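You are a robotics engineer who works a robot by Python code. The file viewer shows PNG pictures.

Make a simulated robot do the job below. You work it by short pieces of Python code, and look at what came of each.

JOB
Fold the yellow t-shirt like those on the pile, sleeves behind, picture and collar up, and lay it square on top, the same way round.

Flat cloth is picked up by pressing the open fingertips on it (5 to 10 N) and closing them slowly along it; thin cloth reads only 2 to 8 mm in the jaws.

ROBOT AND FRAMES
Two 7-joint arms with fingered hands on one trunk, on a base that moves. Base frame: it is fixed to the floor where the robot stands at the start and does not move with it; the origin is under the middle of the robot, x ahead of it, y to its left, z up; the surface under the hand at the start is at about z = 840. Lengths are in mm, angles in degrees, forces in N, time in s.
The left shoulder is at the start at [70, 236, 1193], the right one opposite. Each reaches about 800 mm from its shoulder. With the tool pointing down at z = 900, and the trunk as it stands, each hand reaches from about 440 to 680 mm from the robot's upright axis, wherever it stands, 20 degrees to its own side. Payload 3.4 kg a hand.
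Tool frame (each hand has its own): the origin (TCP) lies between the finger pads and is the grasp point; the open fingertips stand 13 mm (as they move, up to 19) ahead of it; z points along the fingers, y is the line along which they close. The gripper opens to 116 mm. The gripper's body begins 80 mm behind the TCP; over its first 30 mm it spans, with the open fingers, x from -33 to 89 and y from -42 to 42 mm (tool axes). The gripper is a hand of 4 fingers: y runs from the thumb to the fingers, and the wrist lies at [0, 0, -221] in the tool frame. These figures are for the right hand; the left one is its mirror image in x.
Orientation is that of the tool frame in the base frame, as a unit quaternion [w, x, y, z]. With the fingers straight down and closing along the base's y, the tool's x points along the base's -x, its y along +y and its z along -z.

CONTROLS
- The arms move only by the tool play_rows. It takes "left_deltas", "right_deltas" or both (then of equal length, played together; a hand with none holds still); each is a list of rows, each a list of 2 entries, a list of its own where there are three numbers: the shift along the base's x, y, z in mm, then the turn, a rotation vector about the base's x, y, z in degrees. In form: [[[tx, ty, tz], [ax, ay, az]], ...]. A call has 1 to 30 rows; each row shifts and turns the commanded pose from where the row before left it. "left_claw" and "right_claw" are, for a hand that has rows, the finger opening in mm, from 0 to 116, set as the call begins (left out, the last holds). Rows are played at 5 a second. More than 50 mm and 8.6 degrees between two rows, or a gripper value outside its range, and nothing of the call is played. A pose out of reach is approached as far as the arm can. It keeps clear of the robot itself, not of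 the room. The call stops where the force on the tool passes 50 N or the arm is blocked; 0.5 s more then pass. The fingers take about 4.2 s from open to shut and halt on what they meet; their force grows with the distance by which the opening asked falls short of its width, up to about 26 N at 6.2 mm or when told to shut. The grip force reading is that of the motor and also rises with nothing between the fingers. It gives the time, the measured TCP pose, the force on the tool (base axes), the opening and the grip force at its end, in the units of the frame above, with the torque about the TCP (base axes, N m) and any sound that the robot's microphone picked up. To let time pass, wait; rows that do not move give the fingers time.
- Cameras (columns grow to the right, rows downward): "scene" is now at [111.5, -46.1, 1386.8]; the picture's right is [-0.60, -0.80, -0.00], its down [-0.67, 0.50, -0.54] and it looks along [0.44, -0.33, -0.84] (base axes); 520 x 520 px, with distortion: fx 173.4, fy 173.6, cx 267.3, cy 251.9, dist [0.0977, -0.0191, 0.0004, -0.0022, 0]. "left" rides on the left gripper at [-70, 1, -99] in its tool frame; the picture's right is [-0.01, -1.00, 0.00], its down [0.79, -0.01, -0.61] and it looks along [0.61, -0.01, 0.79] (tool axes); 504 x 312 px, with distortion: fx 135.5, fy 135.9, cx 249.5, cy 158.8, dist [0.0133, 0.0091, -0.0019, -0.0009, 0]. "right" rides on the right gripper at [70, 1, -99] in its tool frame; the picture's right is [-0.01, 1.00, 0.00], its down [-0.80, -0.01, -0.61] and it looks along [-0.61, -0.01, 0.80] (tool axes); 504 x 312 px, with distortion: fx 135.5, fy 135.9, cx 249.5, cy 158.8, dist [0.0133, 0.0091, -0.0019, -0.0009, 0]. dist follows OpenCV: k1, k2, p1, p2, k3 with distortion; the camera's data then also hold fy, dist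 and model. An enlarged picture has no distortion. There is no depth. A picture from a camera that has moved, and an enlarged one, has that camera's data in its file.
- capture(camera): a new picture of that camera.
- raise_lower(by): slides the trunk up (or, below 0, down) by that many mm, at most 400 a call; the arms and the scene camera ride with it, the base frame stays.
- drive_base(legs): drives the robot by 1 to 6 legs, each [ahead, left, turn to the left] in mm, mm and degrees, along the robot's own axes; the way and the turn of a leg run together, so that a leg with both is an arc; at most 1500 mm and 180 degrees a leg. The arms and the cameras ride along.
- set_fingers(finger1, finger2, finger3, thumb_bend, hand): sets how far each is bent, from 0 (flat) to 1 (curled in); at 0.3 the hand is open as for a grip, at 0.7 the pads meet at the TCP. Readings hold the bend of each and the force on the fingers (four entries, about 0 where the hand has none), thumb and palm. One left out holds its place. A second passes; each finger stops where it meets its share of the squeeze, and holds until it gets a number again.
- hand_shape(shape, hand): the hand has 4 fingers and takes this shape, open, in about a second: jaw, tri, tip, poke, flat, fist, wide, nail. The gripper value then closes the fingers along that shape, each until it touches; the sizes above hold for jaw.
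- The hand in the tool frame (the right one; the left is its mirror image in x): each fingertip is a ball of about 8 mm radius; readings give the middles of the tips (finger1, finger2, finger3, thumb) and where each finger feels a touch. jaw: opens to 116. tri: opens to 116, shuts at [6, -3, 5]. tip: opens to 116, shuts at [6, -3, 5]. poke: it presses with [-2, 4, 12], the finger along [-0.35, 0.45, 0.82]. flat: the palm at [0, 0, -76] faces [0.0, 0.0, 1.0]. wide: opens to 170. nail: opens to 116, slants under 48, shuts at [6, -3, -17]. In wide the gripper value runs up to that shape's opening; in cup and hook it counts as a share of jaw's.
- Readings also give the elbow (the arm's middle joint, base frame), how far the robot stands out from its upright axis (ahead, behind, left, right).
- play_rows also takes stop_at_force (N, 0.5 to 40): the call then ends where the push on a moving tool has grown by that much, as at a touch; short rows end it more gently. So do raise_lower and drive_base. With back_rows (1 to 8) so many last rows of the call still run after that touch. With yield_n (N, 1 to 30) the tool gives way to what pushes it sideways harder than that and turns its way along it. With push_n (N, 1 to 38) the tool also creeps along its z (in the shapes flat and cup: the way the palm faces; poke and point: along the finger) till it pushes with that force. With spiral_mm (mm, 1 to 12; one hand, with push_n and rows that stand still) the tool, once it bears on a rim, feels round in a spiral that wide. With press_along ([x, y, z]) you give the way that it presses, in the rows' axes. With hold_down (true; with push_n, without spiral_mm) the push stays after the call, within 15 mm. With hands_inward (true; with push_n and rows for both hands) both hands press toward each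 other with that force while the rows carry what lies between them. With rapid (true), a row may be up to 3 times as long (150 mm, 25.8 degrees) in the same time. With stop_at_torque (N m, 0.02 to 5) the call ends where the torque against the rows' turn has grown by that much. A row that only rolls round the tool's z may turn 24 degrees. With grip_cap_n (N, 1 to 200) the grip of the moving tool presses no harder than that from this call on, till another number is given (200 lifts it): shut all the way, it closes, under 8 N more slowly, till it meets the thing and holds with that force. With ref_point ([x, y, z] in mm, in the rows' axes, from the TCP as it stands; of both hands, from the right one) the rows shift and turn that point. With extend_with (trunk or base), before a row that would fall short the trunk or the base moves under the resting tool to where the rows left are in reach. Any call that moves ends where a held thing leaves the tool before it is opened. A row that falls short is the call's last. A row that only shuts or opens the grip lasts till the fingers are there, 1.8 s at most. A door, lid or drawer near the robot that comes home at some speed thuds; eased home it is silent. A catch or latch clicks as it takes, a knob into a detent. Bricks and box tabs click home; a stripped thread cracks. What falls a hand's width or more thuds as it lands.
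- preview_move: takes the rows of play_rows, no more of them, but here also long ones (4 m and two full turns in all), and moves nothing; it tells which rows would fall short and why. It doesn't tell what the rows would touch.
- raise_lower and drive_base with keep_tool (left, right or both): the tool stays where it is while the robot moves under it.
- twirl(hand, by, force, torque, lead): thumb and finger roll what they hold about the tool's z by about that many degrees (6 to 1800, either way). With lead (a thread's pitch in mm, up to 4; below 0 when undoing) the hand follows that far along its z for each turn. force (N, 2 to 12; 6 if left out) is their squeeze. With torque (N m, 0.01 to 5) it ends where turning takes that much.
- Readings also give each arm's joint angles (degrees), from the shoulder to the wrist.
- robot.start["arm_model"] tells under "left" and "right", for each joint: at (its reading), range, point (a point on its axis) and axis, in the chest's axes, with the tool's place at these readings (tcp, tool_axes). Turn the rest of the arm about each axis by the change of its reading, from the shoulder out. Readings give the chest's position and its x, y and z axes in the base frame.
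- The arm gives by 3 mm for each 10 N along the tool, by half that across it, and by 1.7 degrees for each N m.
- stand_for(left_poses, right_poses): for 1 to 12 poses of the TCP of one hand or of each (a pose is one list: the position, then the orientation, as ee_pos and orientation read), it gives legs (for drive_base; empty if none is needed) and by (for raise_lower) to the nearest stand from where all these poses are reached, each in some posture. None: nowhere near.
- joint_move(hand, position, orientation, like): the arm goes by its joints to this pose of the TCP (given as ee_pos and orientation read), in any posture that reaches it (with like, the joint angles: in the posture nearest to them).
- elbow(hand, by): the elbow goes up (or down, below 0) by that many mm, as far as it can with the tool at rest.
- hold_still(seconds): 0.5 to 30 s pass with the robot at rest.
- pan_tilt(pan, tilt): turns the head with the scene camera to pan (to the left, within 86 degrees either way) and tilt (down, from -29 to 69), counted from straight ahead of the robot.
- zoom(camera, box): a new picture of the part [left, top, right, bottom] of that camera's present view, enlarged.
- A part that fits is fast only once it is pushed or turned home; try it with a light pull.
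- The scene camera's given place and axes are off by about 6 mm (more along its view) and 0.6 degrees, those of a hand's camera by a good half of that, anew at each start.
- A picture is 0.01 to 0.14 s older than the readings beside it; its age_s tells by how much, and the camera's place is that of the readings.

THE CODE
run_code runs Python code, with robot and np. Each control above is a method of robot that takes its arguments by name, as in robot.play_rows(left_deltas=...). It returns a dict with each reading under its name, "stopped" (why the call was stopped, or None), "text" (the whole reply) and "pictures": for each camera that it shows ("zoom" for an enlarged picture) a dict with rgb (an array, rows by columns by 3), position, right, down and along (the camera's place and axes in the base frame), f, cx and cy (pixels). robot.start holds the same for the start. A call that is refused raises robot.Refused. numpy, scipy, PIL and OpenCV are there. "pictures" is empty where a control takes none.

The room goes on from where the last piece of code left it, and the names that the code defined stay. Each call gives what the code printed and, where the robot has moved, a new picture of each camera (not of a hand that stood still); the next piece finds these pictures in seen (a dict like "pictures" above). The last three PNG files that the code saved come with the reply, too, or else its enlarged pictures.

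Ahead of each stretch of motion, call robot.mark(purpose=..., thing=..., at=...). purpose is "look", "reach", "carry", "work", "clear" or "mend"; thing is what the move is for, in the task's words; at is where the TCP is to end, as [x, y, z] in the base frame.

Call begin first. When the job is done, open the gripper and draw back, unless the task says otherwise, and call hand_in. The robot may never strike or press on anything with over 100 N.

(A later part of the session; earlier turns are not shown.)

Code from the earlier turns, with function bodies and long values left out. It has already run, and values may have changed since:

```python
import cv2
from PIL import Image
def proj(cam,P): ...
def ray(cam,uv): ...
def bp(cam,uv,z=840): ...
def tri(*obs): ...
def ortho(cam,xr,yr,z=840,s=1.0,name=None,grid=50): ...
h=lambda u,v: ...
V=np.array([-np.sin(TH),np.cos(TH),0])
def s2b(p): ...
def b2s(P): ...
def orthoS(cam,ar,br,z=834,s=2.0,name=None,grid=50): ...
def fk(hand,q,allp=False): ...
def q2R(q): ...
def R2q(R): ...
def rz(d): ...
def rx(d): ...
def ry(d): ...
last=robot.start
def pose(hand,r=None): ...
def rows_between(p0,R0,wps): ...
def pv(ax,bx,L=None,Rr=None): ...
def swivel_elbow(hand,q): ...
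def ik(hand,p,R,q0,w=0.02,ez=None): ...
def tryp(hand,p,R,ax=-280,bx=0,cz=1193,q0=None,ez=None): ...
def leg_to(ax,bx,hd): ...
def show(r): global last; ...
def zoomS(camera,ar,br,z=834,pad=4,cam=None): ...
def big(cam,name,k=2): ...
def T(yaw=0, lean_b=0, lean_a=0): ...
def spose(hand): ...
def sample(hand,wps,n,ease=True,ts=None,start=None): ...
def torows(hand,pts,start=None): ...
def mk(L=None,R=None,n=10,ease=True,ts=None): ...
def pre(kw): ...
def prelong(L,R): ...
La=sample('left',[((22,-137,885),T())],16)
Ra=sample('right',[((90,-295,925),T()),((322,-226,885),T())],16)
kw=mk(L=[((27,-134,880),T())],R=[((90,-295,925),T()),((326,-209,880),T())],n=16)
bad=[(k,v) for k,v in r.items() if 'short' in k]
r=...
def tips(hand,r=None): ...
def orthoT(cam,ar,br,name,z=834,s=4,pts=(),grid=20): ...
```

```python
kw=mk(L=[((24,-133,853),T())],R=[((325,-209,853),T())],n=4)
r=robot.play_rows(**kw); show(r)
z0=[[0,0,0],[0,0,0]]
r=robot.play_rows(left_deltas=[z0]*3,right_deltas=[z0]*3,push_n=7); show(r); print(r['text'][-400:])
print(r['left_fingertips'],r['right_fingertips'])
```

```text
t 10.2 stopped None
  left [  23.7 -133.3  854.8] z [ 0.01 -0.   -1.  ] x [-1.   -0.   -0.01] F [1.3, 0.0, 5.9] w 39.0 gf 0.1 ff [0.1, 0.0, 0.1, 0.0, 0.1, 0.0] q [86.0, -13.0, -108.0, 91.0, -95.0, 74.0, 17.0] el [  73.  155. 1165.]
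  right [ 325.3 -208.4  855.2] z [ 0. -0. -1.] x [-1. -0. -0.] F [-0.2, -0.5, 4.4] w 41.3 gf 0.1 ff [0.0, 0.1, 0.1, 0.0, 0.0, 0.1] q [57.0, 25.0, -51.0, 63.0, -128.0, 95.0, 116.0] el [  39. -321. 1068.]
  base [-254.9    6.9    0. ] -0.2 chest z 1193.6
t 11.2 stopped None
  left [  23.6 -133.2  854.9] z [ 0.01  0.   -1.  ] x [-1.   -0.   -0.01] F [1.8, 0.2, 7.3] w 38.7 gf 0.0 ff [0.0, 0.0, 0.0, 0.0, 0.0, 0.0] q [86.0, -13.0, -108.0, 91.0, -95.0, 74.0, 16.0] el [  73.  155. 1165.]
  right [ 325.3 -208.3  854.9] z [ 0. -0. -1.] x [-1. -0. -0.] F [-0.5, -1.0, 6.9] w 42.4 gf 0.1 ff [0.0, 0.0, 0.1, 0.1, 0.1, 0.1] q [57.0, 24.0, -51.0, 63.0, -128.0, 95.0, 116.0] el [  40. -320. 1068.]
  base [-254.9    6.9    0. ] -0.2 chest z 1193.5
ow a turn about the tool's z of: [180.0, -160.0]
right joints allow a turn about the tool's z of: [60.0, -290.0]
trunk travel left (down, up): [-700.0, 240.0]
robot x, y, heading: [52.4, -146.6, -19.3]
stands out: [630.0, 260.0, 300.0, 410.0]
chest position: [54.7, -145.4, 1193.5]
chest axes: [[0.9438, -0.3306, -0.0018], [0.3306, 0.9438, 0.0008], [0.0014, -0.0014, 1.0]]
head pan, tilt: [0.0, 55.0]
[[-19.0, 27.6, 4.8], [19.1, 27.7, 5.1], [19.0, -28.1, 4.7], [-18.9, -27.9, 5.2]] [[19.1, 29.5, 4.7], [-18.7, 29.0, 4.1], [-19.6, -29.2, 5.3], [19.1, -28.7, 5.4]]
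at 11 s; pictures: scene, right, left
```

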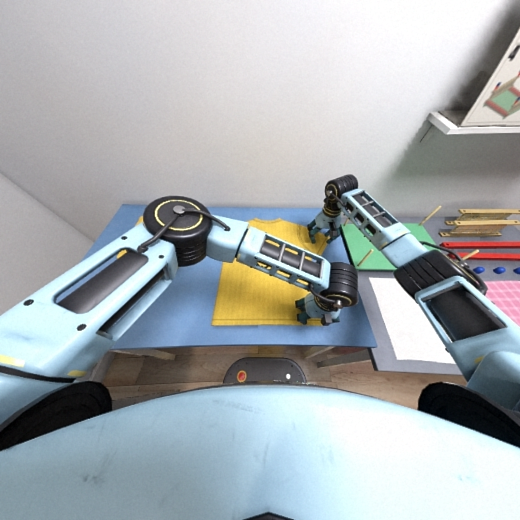

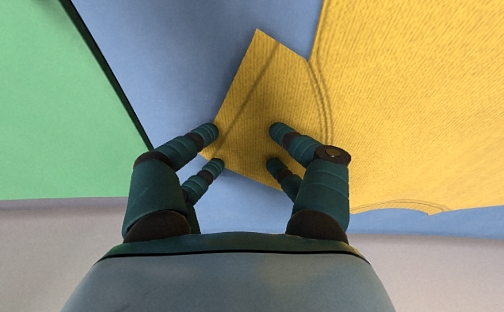

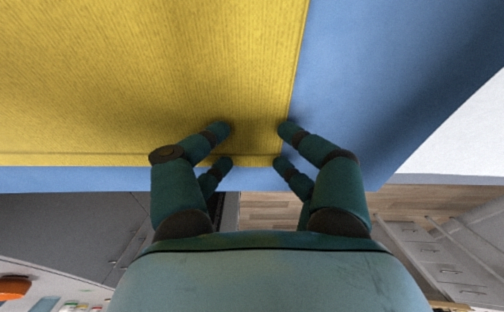

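```python
robot.mark(purpose='work',thing='pinch the right side of the yellow t-shirt',at=s2b([325,-192,855]).round().tolist())
st=[(V*2.7).round(2).tolist(),[0,0,0]]
r=robot.play_rows(left_deltas=[st]*6+[z0]*3,right_deltas=[st]*6+[z0]*3,left_claw=0,right_claw=0,push_n=7); show(r)
print(r['left_fingertips'],r['right_fingertips'])
big(robot.zoom(camera='left',box=[170,80,330,200])['pictures']['zoom'],'o1.png')
big(robot.zoom(camera='right',box=[150,40,350,220])['pictures']['zoom'],'o2.png')
```

```text
t 13.6 stopped None
  left [  23.4 -116.8  855.7] z [ 0. -0. -1.] x [-1.   -0.01 -0.  ] F [-0.7, 0.2, 5.7] w 0.0 gf 26.1 ff [0.0, 0.1, 0.0, 0.0, 0.0, 0.0] q [86.0, -10.0, -108.0, 95.0, -96.0, 73.0, 18.0] el [  79.  170. 1168.]
  right [ 325.1 -191.7  856.2] z [ 0. -0. -1.] x [-1.   -0.01 -0.  ] F [0.1, 0.8, 8.0] w 0.0 gf 26.3 ff [0.0, 0.0, 0.0, 0.0, 0.0, 0.0] q [57.0, 23.0, -52.0, 63.0, -128.0, 95.0, 118.0] el [  43. -313. 1068.]
  base [-254.9    6.9    0. ] -0.2 chest z 1193.4
[[-18.6, 10.9, 4.7], [18.6, 10.7, 5.4], [18.5, -4.6, 6.4], [-18.9, -5.5, 4.3]] [[19.1, 9.9, 6.6], [-19.0, 10.6, 6.7], [-19.5, -5.8, 6.1], [19.5, -5.7, 4.8]]
at 14 s; pictures: scene, right, left, o1.png, o2.png
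```

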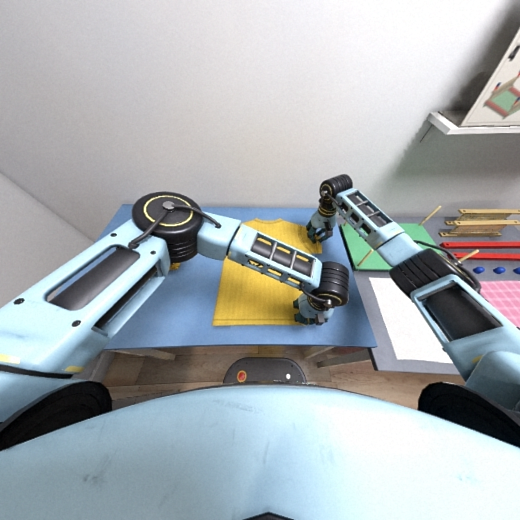

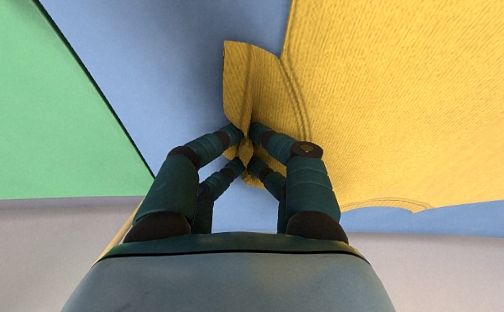

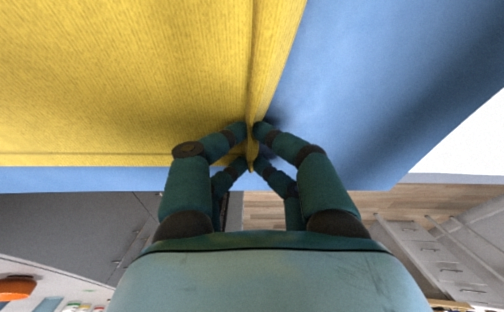

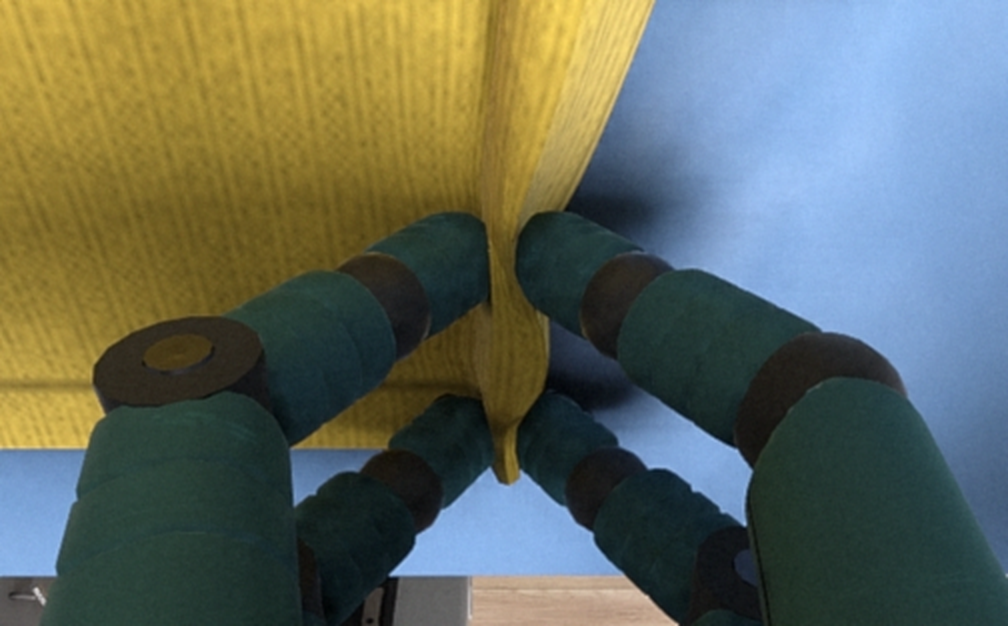

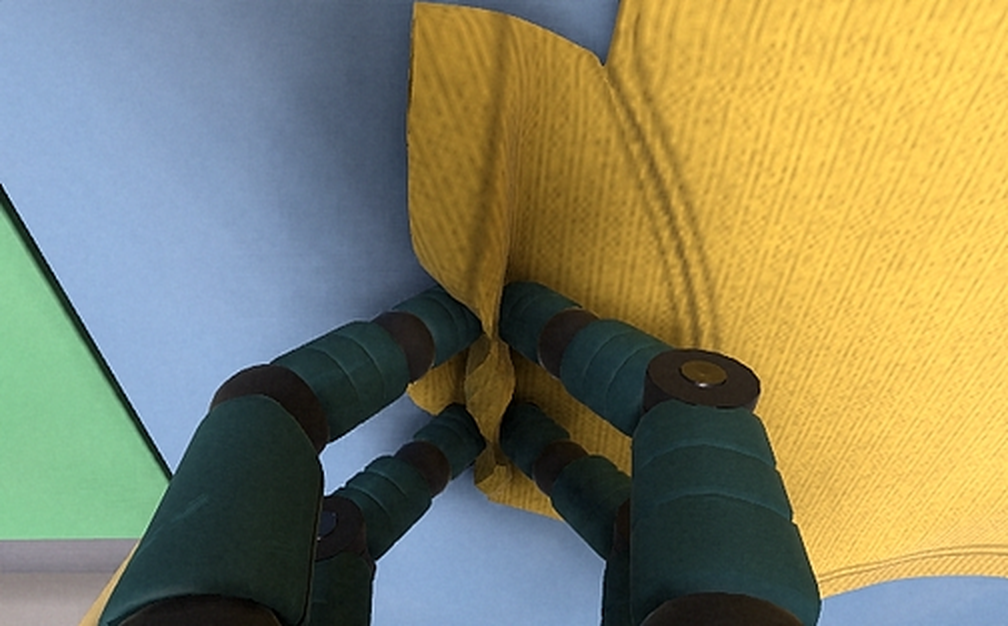

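```python
robot.mark(purpose='work',thing='fold the right side of the yellow t-shirt in',at=s2b([325,4,868]).round().tolist())
kw=mk(L=[((23,-108,872),T(0,5)),((23,-88,886),T(0,14))],R=[((325,-158,905),T()),((325,-92,950),T(0,6,-8))],n=8,ts=[.5,1])
r=robot.play_rows(**kw); show(r)
big(zoomS('scene',(-30,480),(-250,200),z=850),'o1.png')
```

```text
t 16.8 stopped None
  left [ 23.7 -88.2 883.5] z [ 0.   -0.24 -0.97] x [-1.  0. -0.] F [1.4, -0.3, -0.3] w 0.0 gf 25.4 ff [0.1, 0.1, 0.0, 0.0, 0.0, 0.1] q [88.0, 7.0, -106.0, 115.0, -104.0, 63.0, 21.0] el [  91.  252. 1178.]
  right [325.5 -92.2 946.1] z [ 0.13 -0.11 -0.99] x [-0.99 -0.   -0.13] F [0.3, -0.1, 0.2] w 0.0 gf 26.0 ff [0.0, 0.1, 0.1, 0.0, 0.1, 0.0] q [67.0, 14.0, -59.0, 70.0, -130.0, 104.0, 134.0] el [  70. -267. 1103.]
  base [-254.9    6.9    0. ] -0.2 chest z 1193.2
at 17 s; pictures: scene, right, left, o1.png
```

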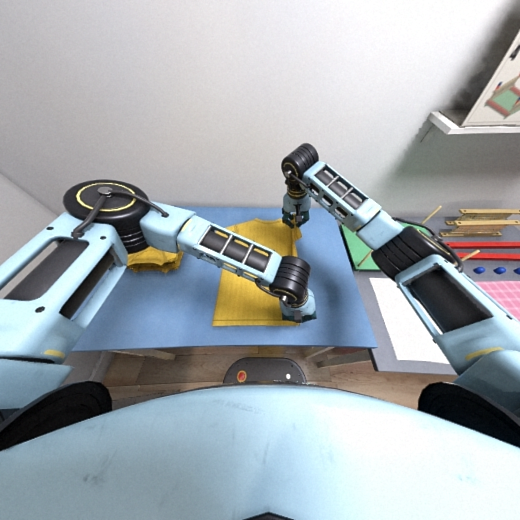

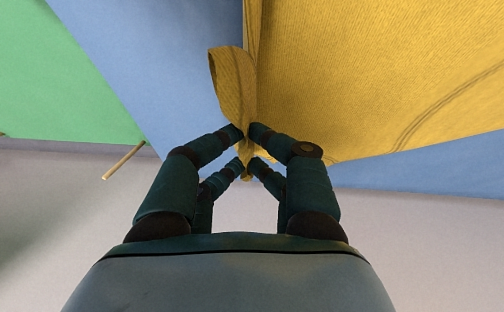

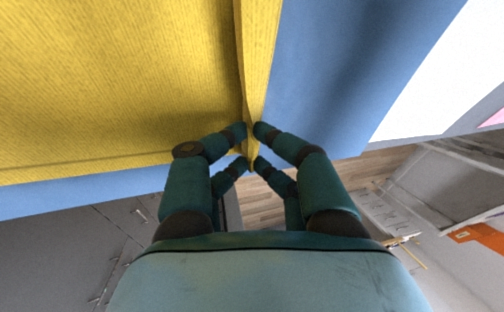

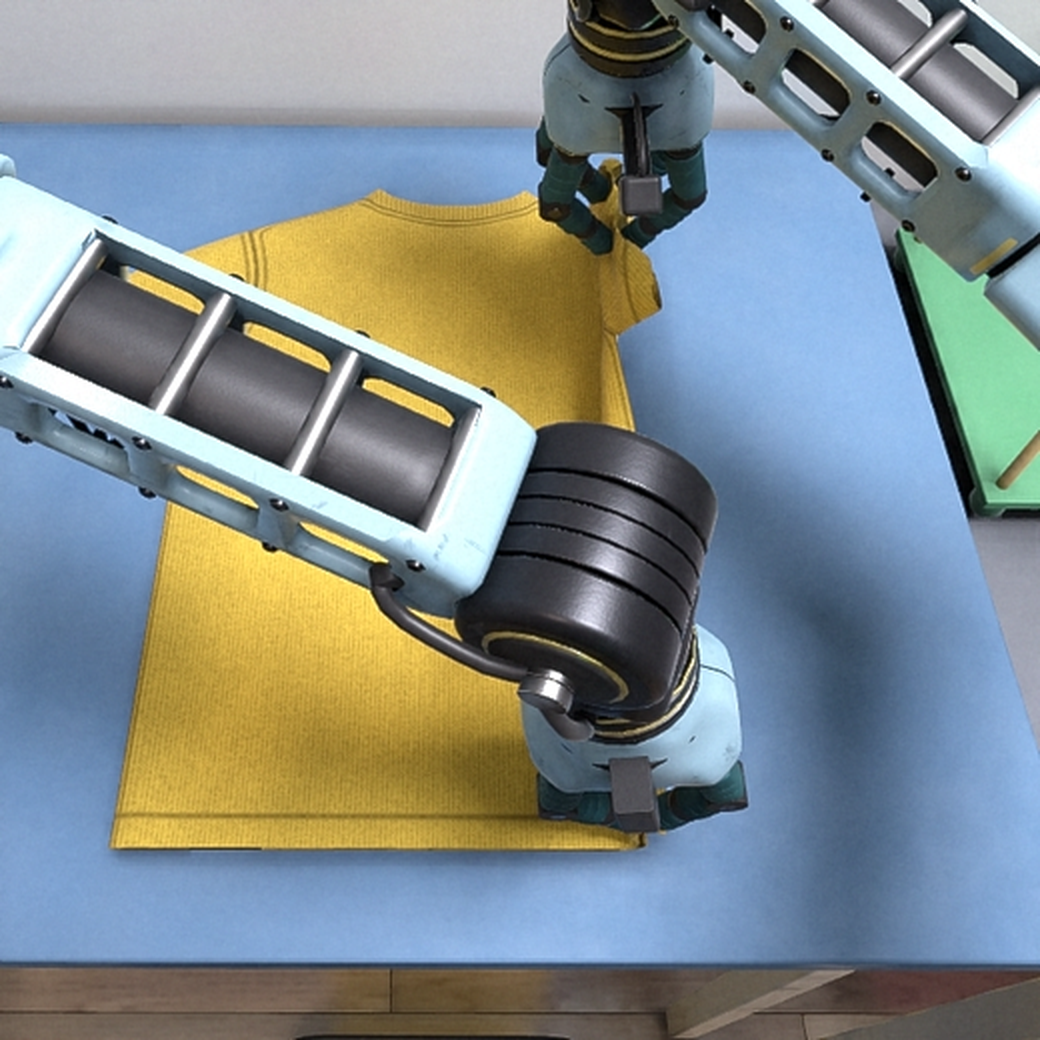

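```python
kw=mk(L=[((23,-73,882),T(0,22)),((23,-62,868),T(0,28))],R=[((325,-32,918),T(0,12,-12)),((325,6,872),T(0,18,-16))],n=8,ts=[.5,1])
rr=robot.preview_move(**kw); bad=[(k,v) for k,v in rr.items() if 'short' in k]; print(bad)
if not bad:
    r=robot.play_rows(**kw); show(r)
    big(zoomS('scene',(-30,480),(-200,200),z=850),'o1.png')
    big(robot.zoom(camera='left',box=[120,0,380,200])['pictures']['zoom'],'o2.png')
    big(robot.zoom(camera='right',box=[100,0,400,220])['pictures']['zoom'],'o3.png')
```

```text
[]
t 19.7 stopped None
  left [ 23.  -62.3 868.1] z [-0.   -0.47 -0.88] x [-1. -0.  0.] F [1.2, -0.3, 0.5] w 0.0 gf 26.1 ff [0.0, 0.0, 0.0, 0.0, 0.0, 0.1] q [83.0, 23.0, -111.0, 125.0, -119.0, 48.0, 21.0] el [  74.  329. 1151.]
  right [324.7   5.1 871.6] z [ 0.27 -0.31 -0.91] x [-0.96 -0.   -0.28] F [1.2, 0.2, -0.1] w 0.0 gf 25.9 ff [0.1, 0.0, 0.0, 0.0, 0.0, 0.0] q [68.0, -9.0, -76.0, 47.0, -141.0, 93.0, 146.0] el [  64. -156. 1102.]
  base [-254.9    6.9    0. ] -0.2 chest z 1193.2
at 20 s; pictures: scene, right, left, o1.png, o2.png, o3.png
```

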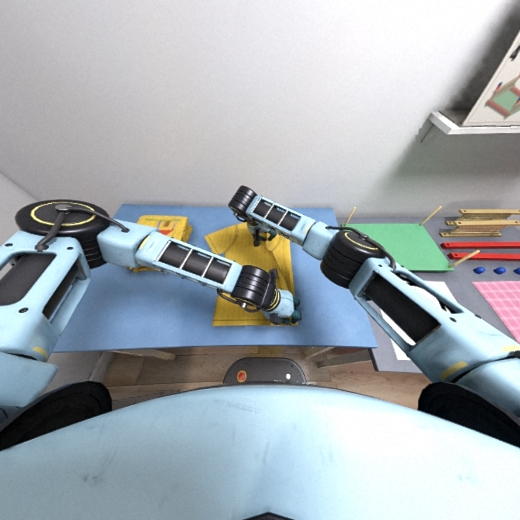

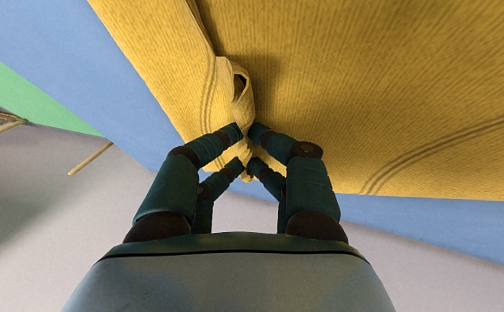

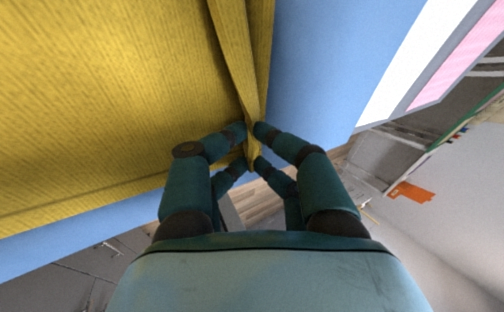

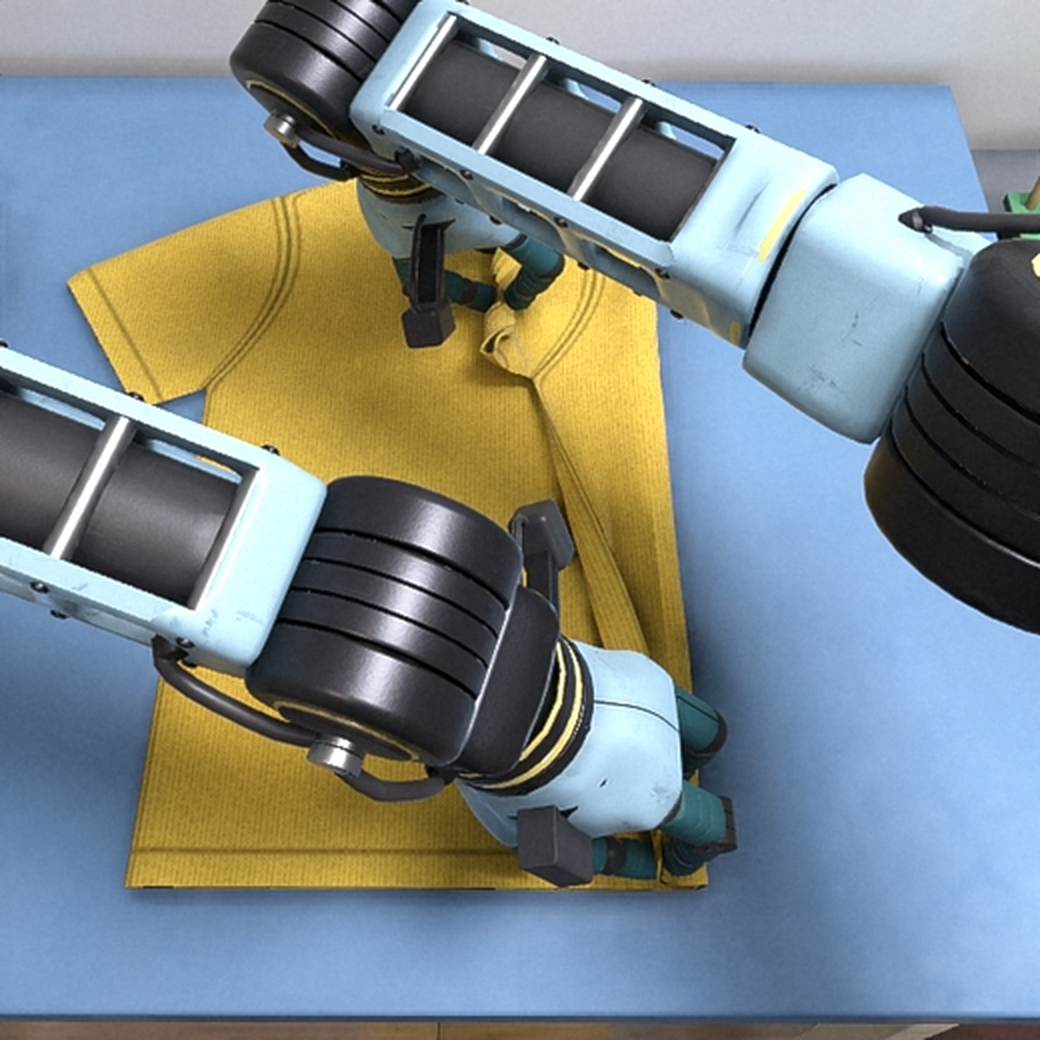

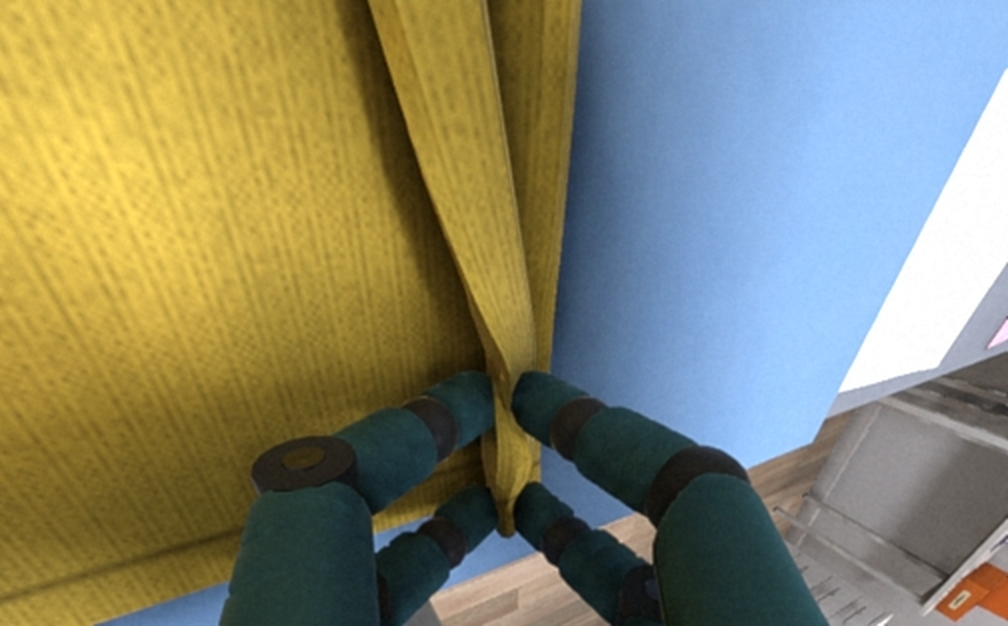

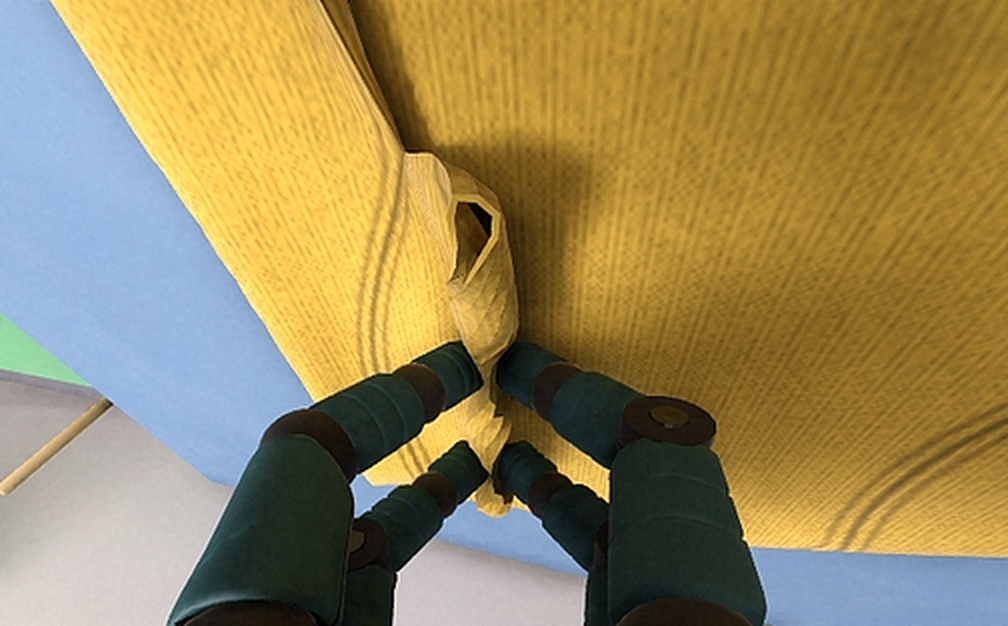

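```python
ZC=839
c=zoomS('scene',(-30,480),(-200,200),z=ZC)
orthoS(c,(-40,480),(-200,200),z=ZC+3,s=2,name='o1.png')
orthoS(seen['right'],(150,480),(-200,200),z=ZC+3,s=2,name='o2.png')
orthoS(seen['left'],(-40,200),(-200,200),z=ZC+3,s=2,name='o3.png')
```

```text
at 20 s; pictures: o1.png, o2.png, o3.png
```

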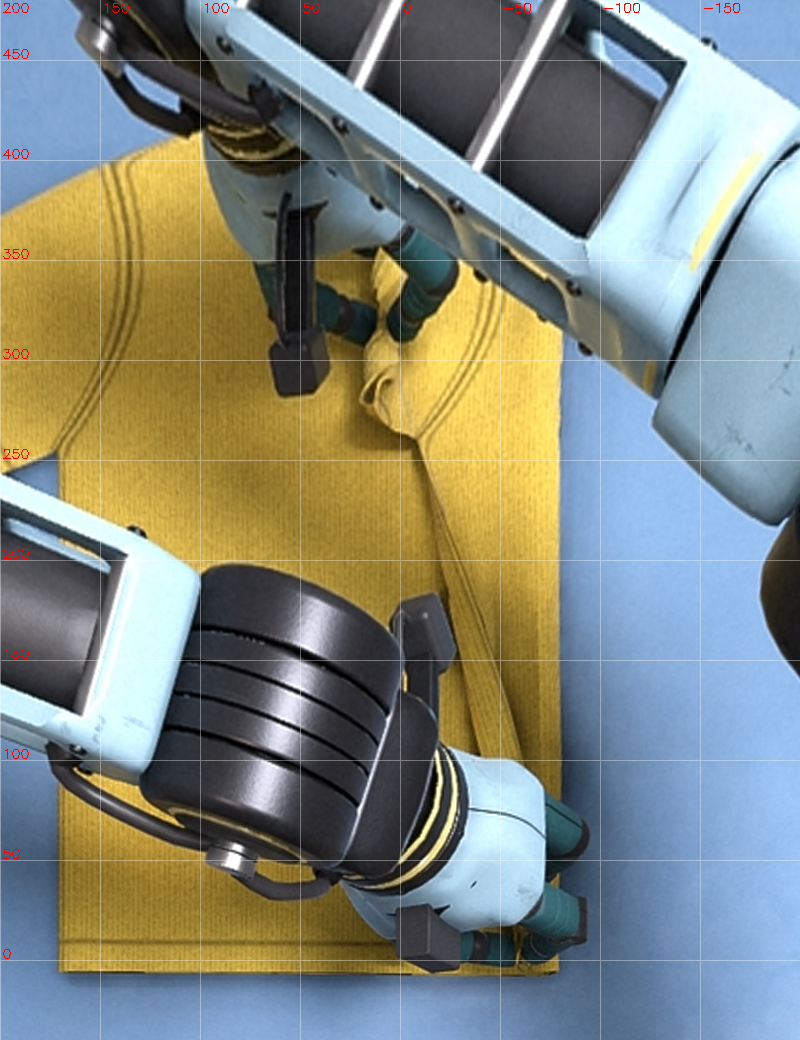

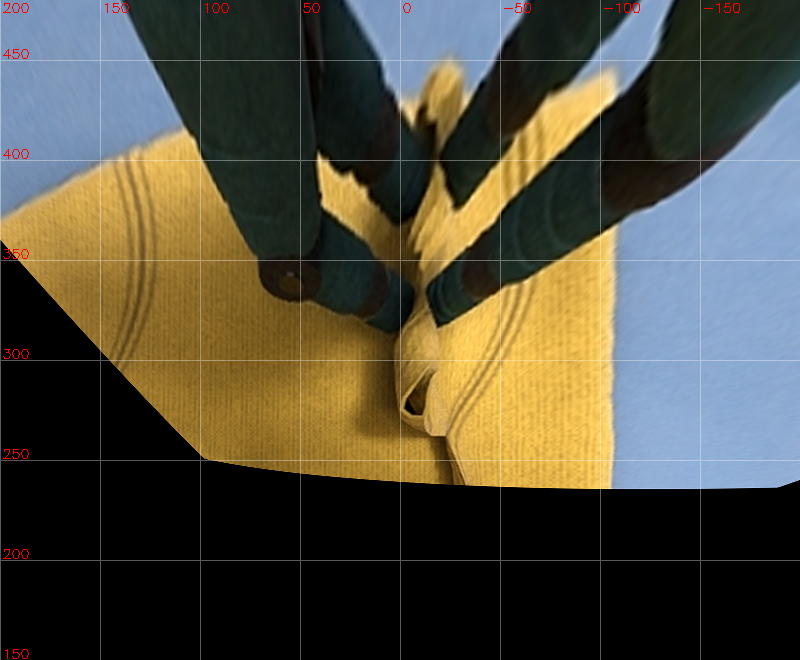

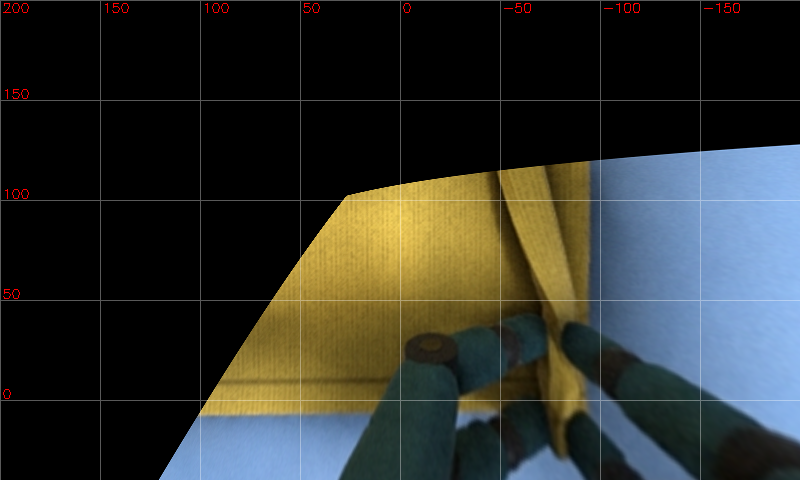

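```python
robot.mark(purpose='clear',thing='right side of the yellow t-shirt',at=s2b([325,28,874]).round().tolist())
kw=mk(L=[((23,-40,874),T(0,24))],R=[((325,28,876),T(0,16,-16))],n=7,ease=False)
rr=robot.preview_move(**kw); bad=[(k,v) for k,v in rr.items() if 'short' in k]; print(bad)
if not bad:
    r=robot.play_rows(**kw,left_claw=40,right_claw=40); show(r)
    big(zoomS('scene',(-30,480),(-200,200),z=850),'o1.png')
    big(robot.zoom(camera='left',box=[120,0,380,200])['pictures']['zoom'],'o2.png')
    big(robot.zoom(camera='right',box=[100,0,400,220])['pictures']['zoom'],'o3.png')
```

```text
[]
t 21.6 stopped None
  left [ 23.  -40.3 873.1] z [ 0.   -0.41 -0.91] x [-1. -0.  0.] F [0.7, -0.2, 0.1] w 41.0 gf 0.2 ff [0.0, 0.0, 0.0, 0.0, 0.0, 0.0] q [86.0, 25.0, -111.0, 128.0, -116.0, 52.0, 20.0] el [  73.  337. 1163.]
  right [324.7  28.6 875.6] z [ 0.26 -0.28 -0.92] x [-0.96 -0.   -0.27] F [1.6, 0.5, 0.0] w 39.9 gf 0.0 ff [0.0, 0.1, 0.1, 0.0, 0.1, 0.0] q [69.0, -14.0, -75.0, 41.0, -140.0, 91.0, 145.0] el [  59. -135. 1109.]
  base [-254.9    6.9    0. ] -0.2 chest z 1193.2
at 22 s; pictures: scene, right, left, o1.png, o2.png, o3.png
```

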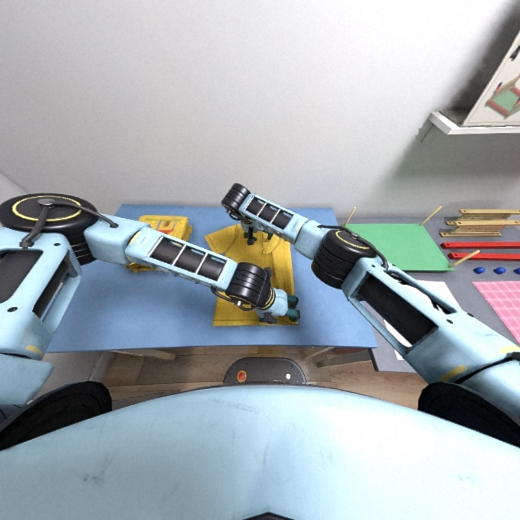

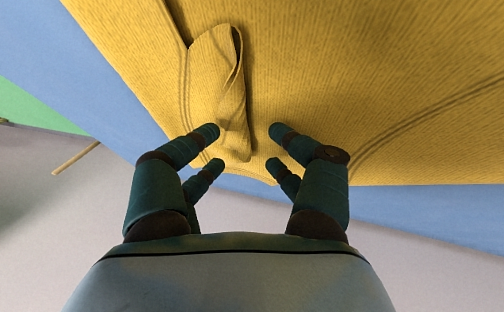

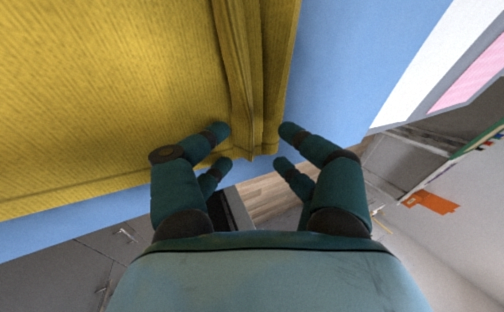

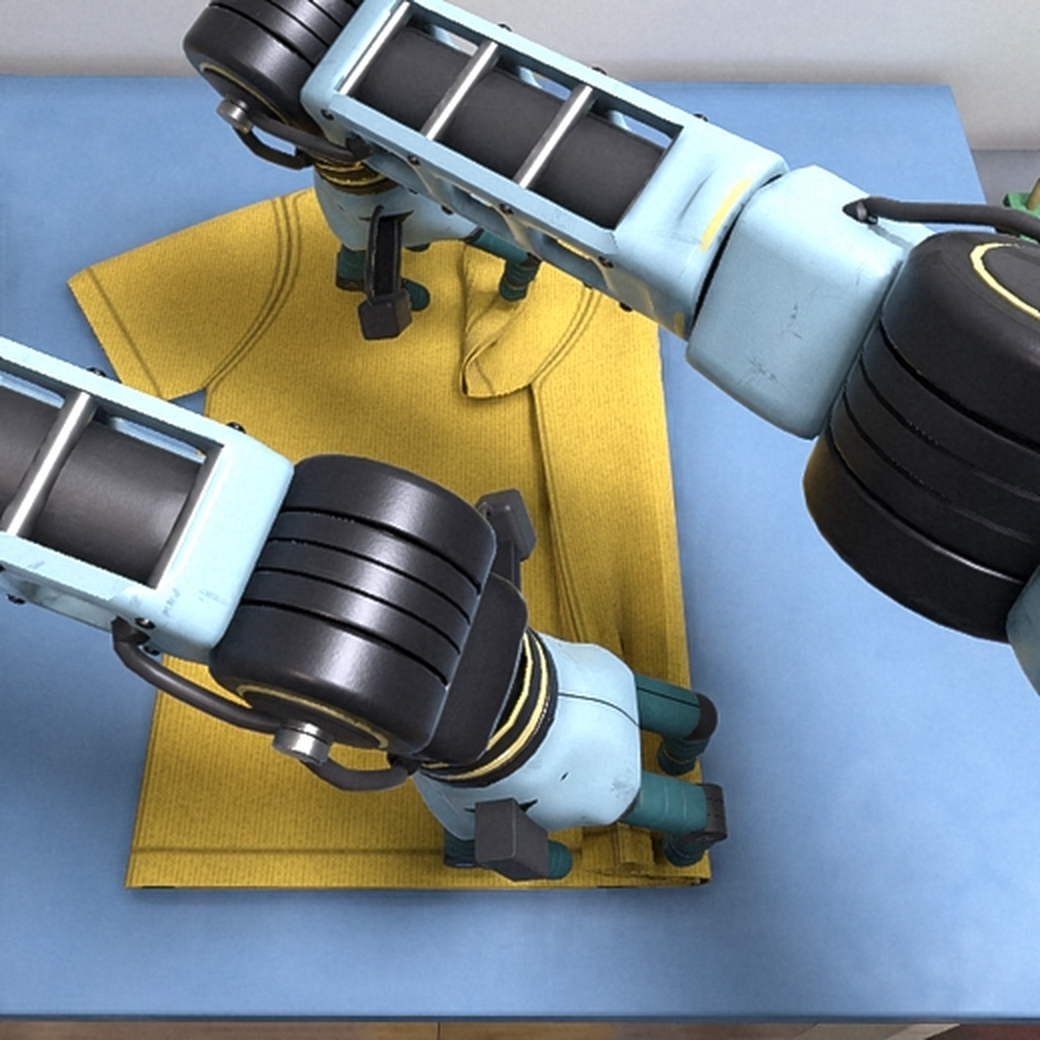

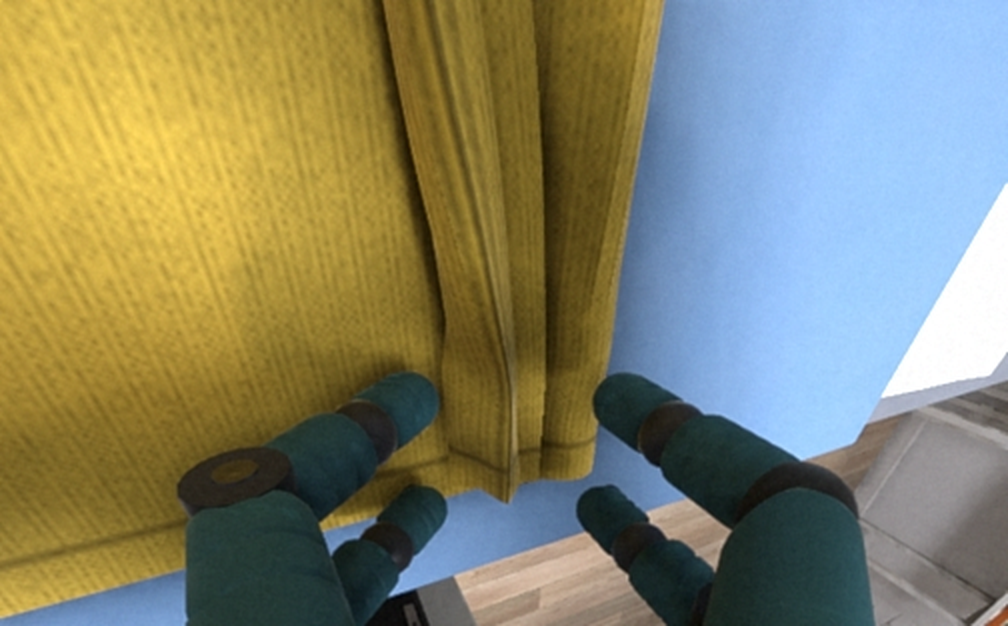

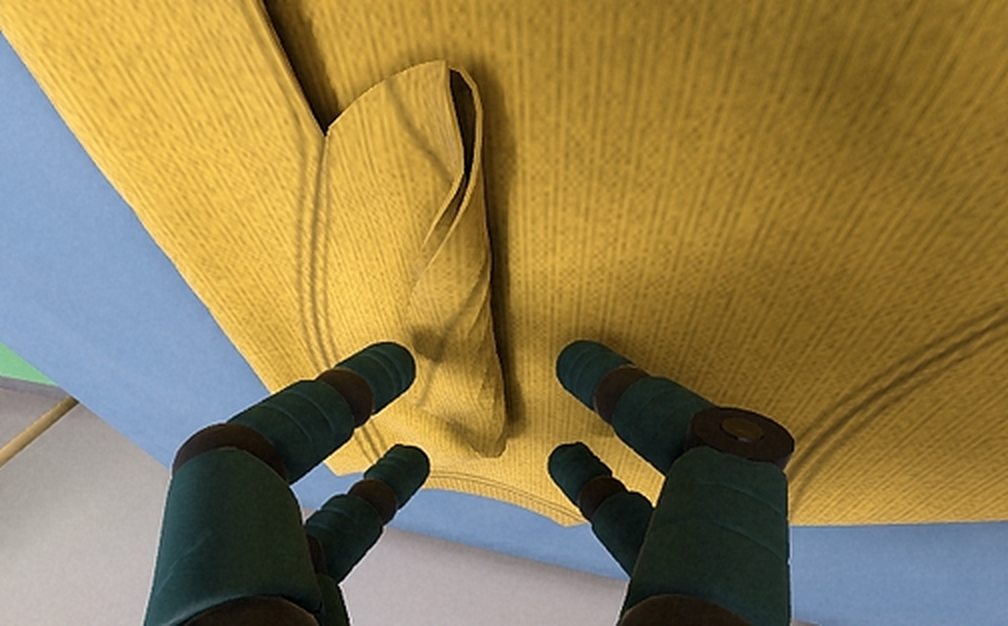

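```python
ca=robot.zoom(camera='left',box=[215,115,295,175])['pictures']['zoom']; big(ca,'o1.png')
cb=zoomS('scene',(-20,60),(-100,-10),z=848,pad=2); big(cb,'o2.png')
cc=robot.zoom(camera='right',box=[170,70,310,200])['pictures']['zoom']; big(cc,'o3.png')
print(tips('left').round(), tips('right').round())
```

```text
[[ 42. -17. 857.]
 [  4. -16. 858.]
 [  3. -67. 881.]
 [ 42. -68. 881.]] [[310.  55. 857.]
 [346.  55. 868.]
 [342.  -0. 884.]
 [306.   1. 874.]]
at 22 s; pictures: o1.png, o2.png, o3.png
```

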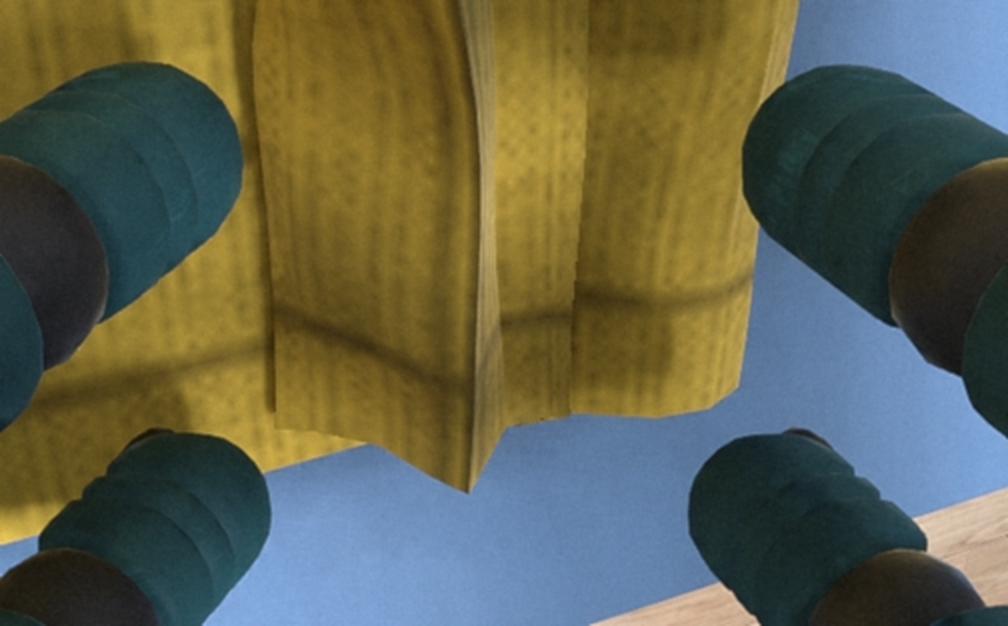

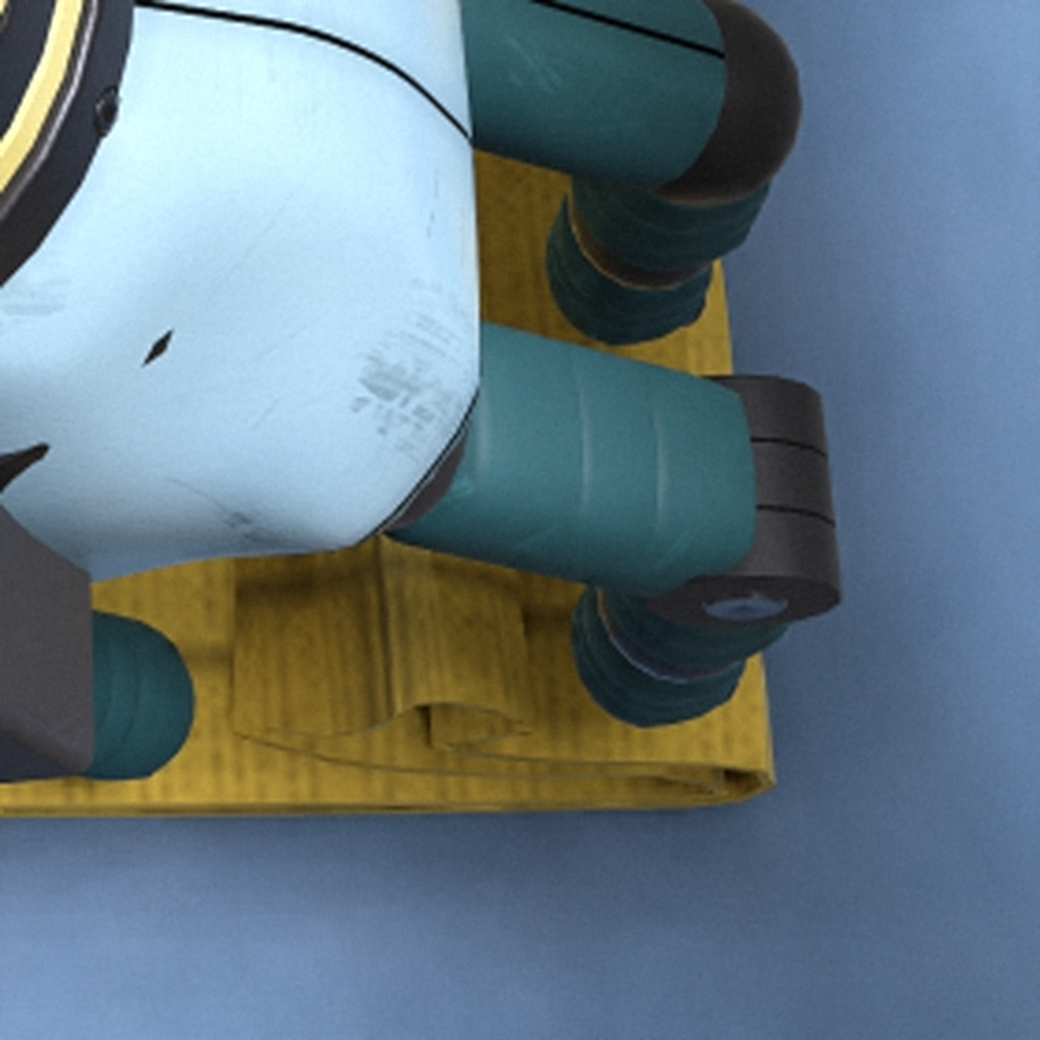

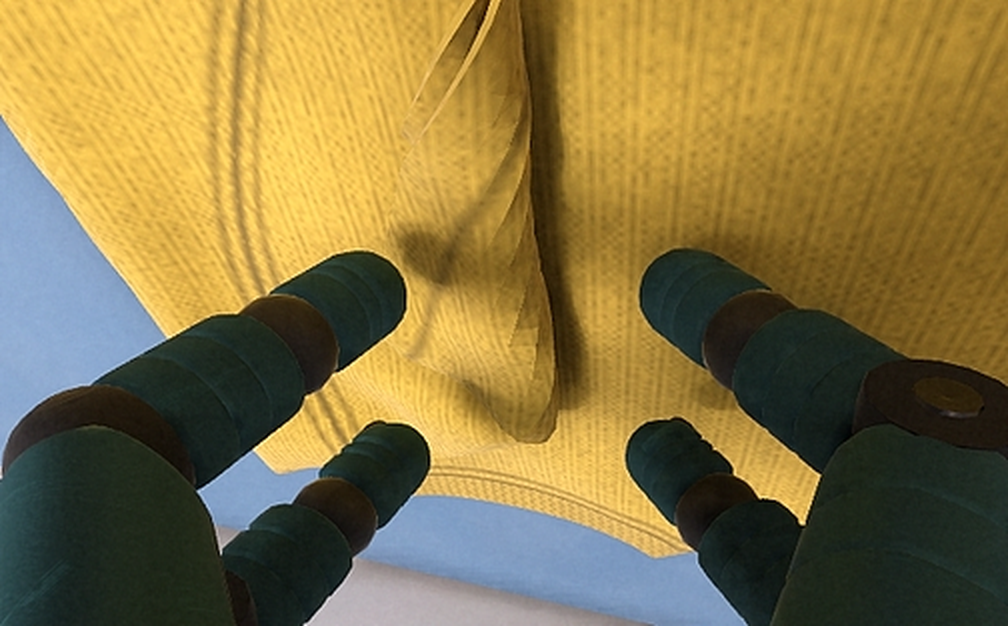

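```python
orthoS(seen['right'],(230,450),(-110,110),z=852,s=4,name='o1.png',grid=20)
orthoS(seen['left'],(-30,130),(-110,60),z=850,s=4,name='o2.png',grid=20)
for la in (0,-3,-6):
    prelong([((23,-62,880),T()),((23,-64,862),T()),((23,-38,860),T())],[((322,-20,885),T(0,0,la)),((322,-22,862),T(0,0,la)),((322,18,860),T(0,0,la))])
```

```text
ok
ok
ok
at 22 s; pictures: scene, o1.png, o2.png
```

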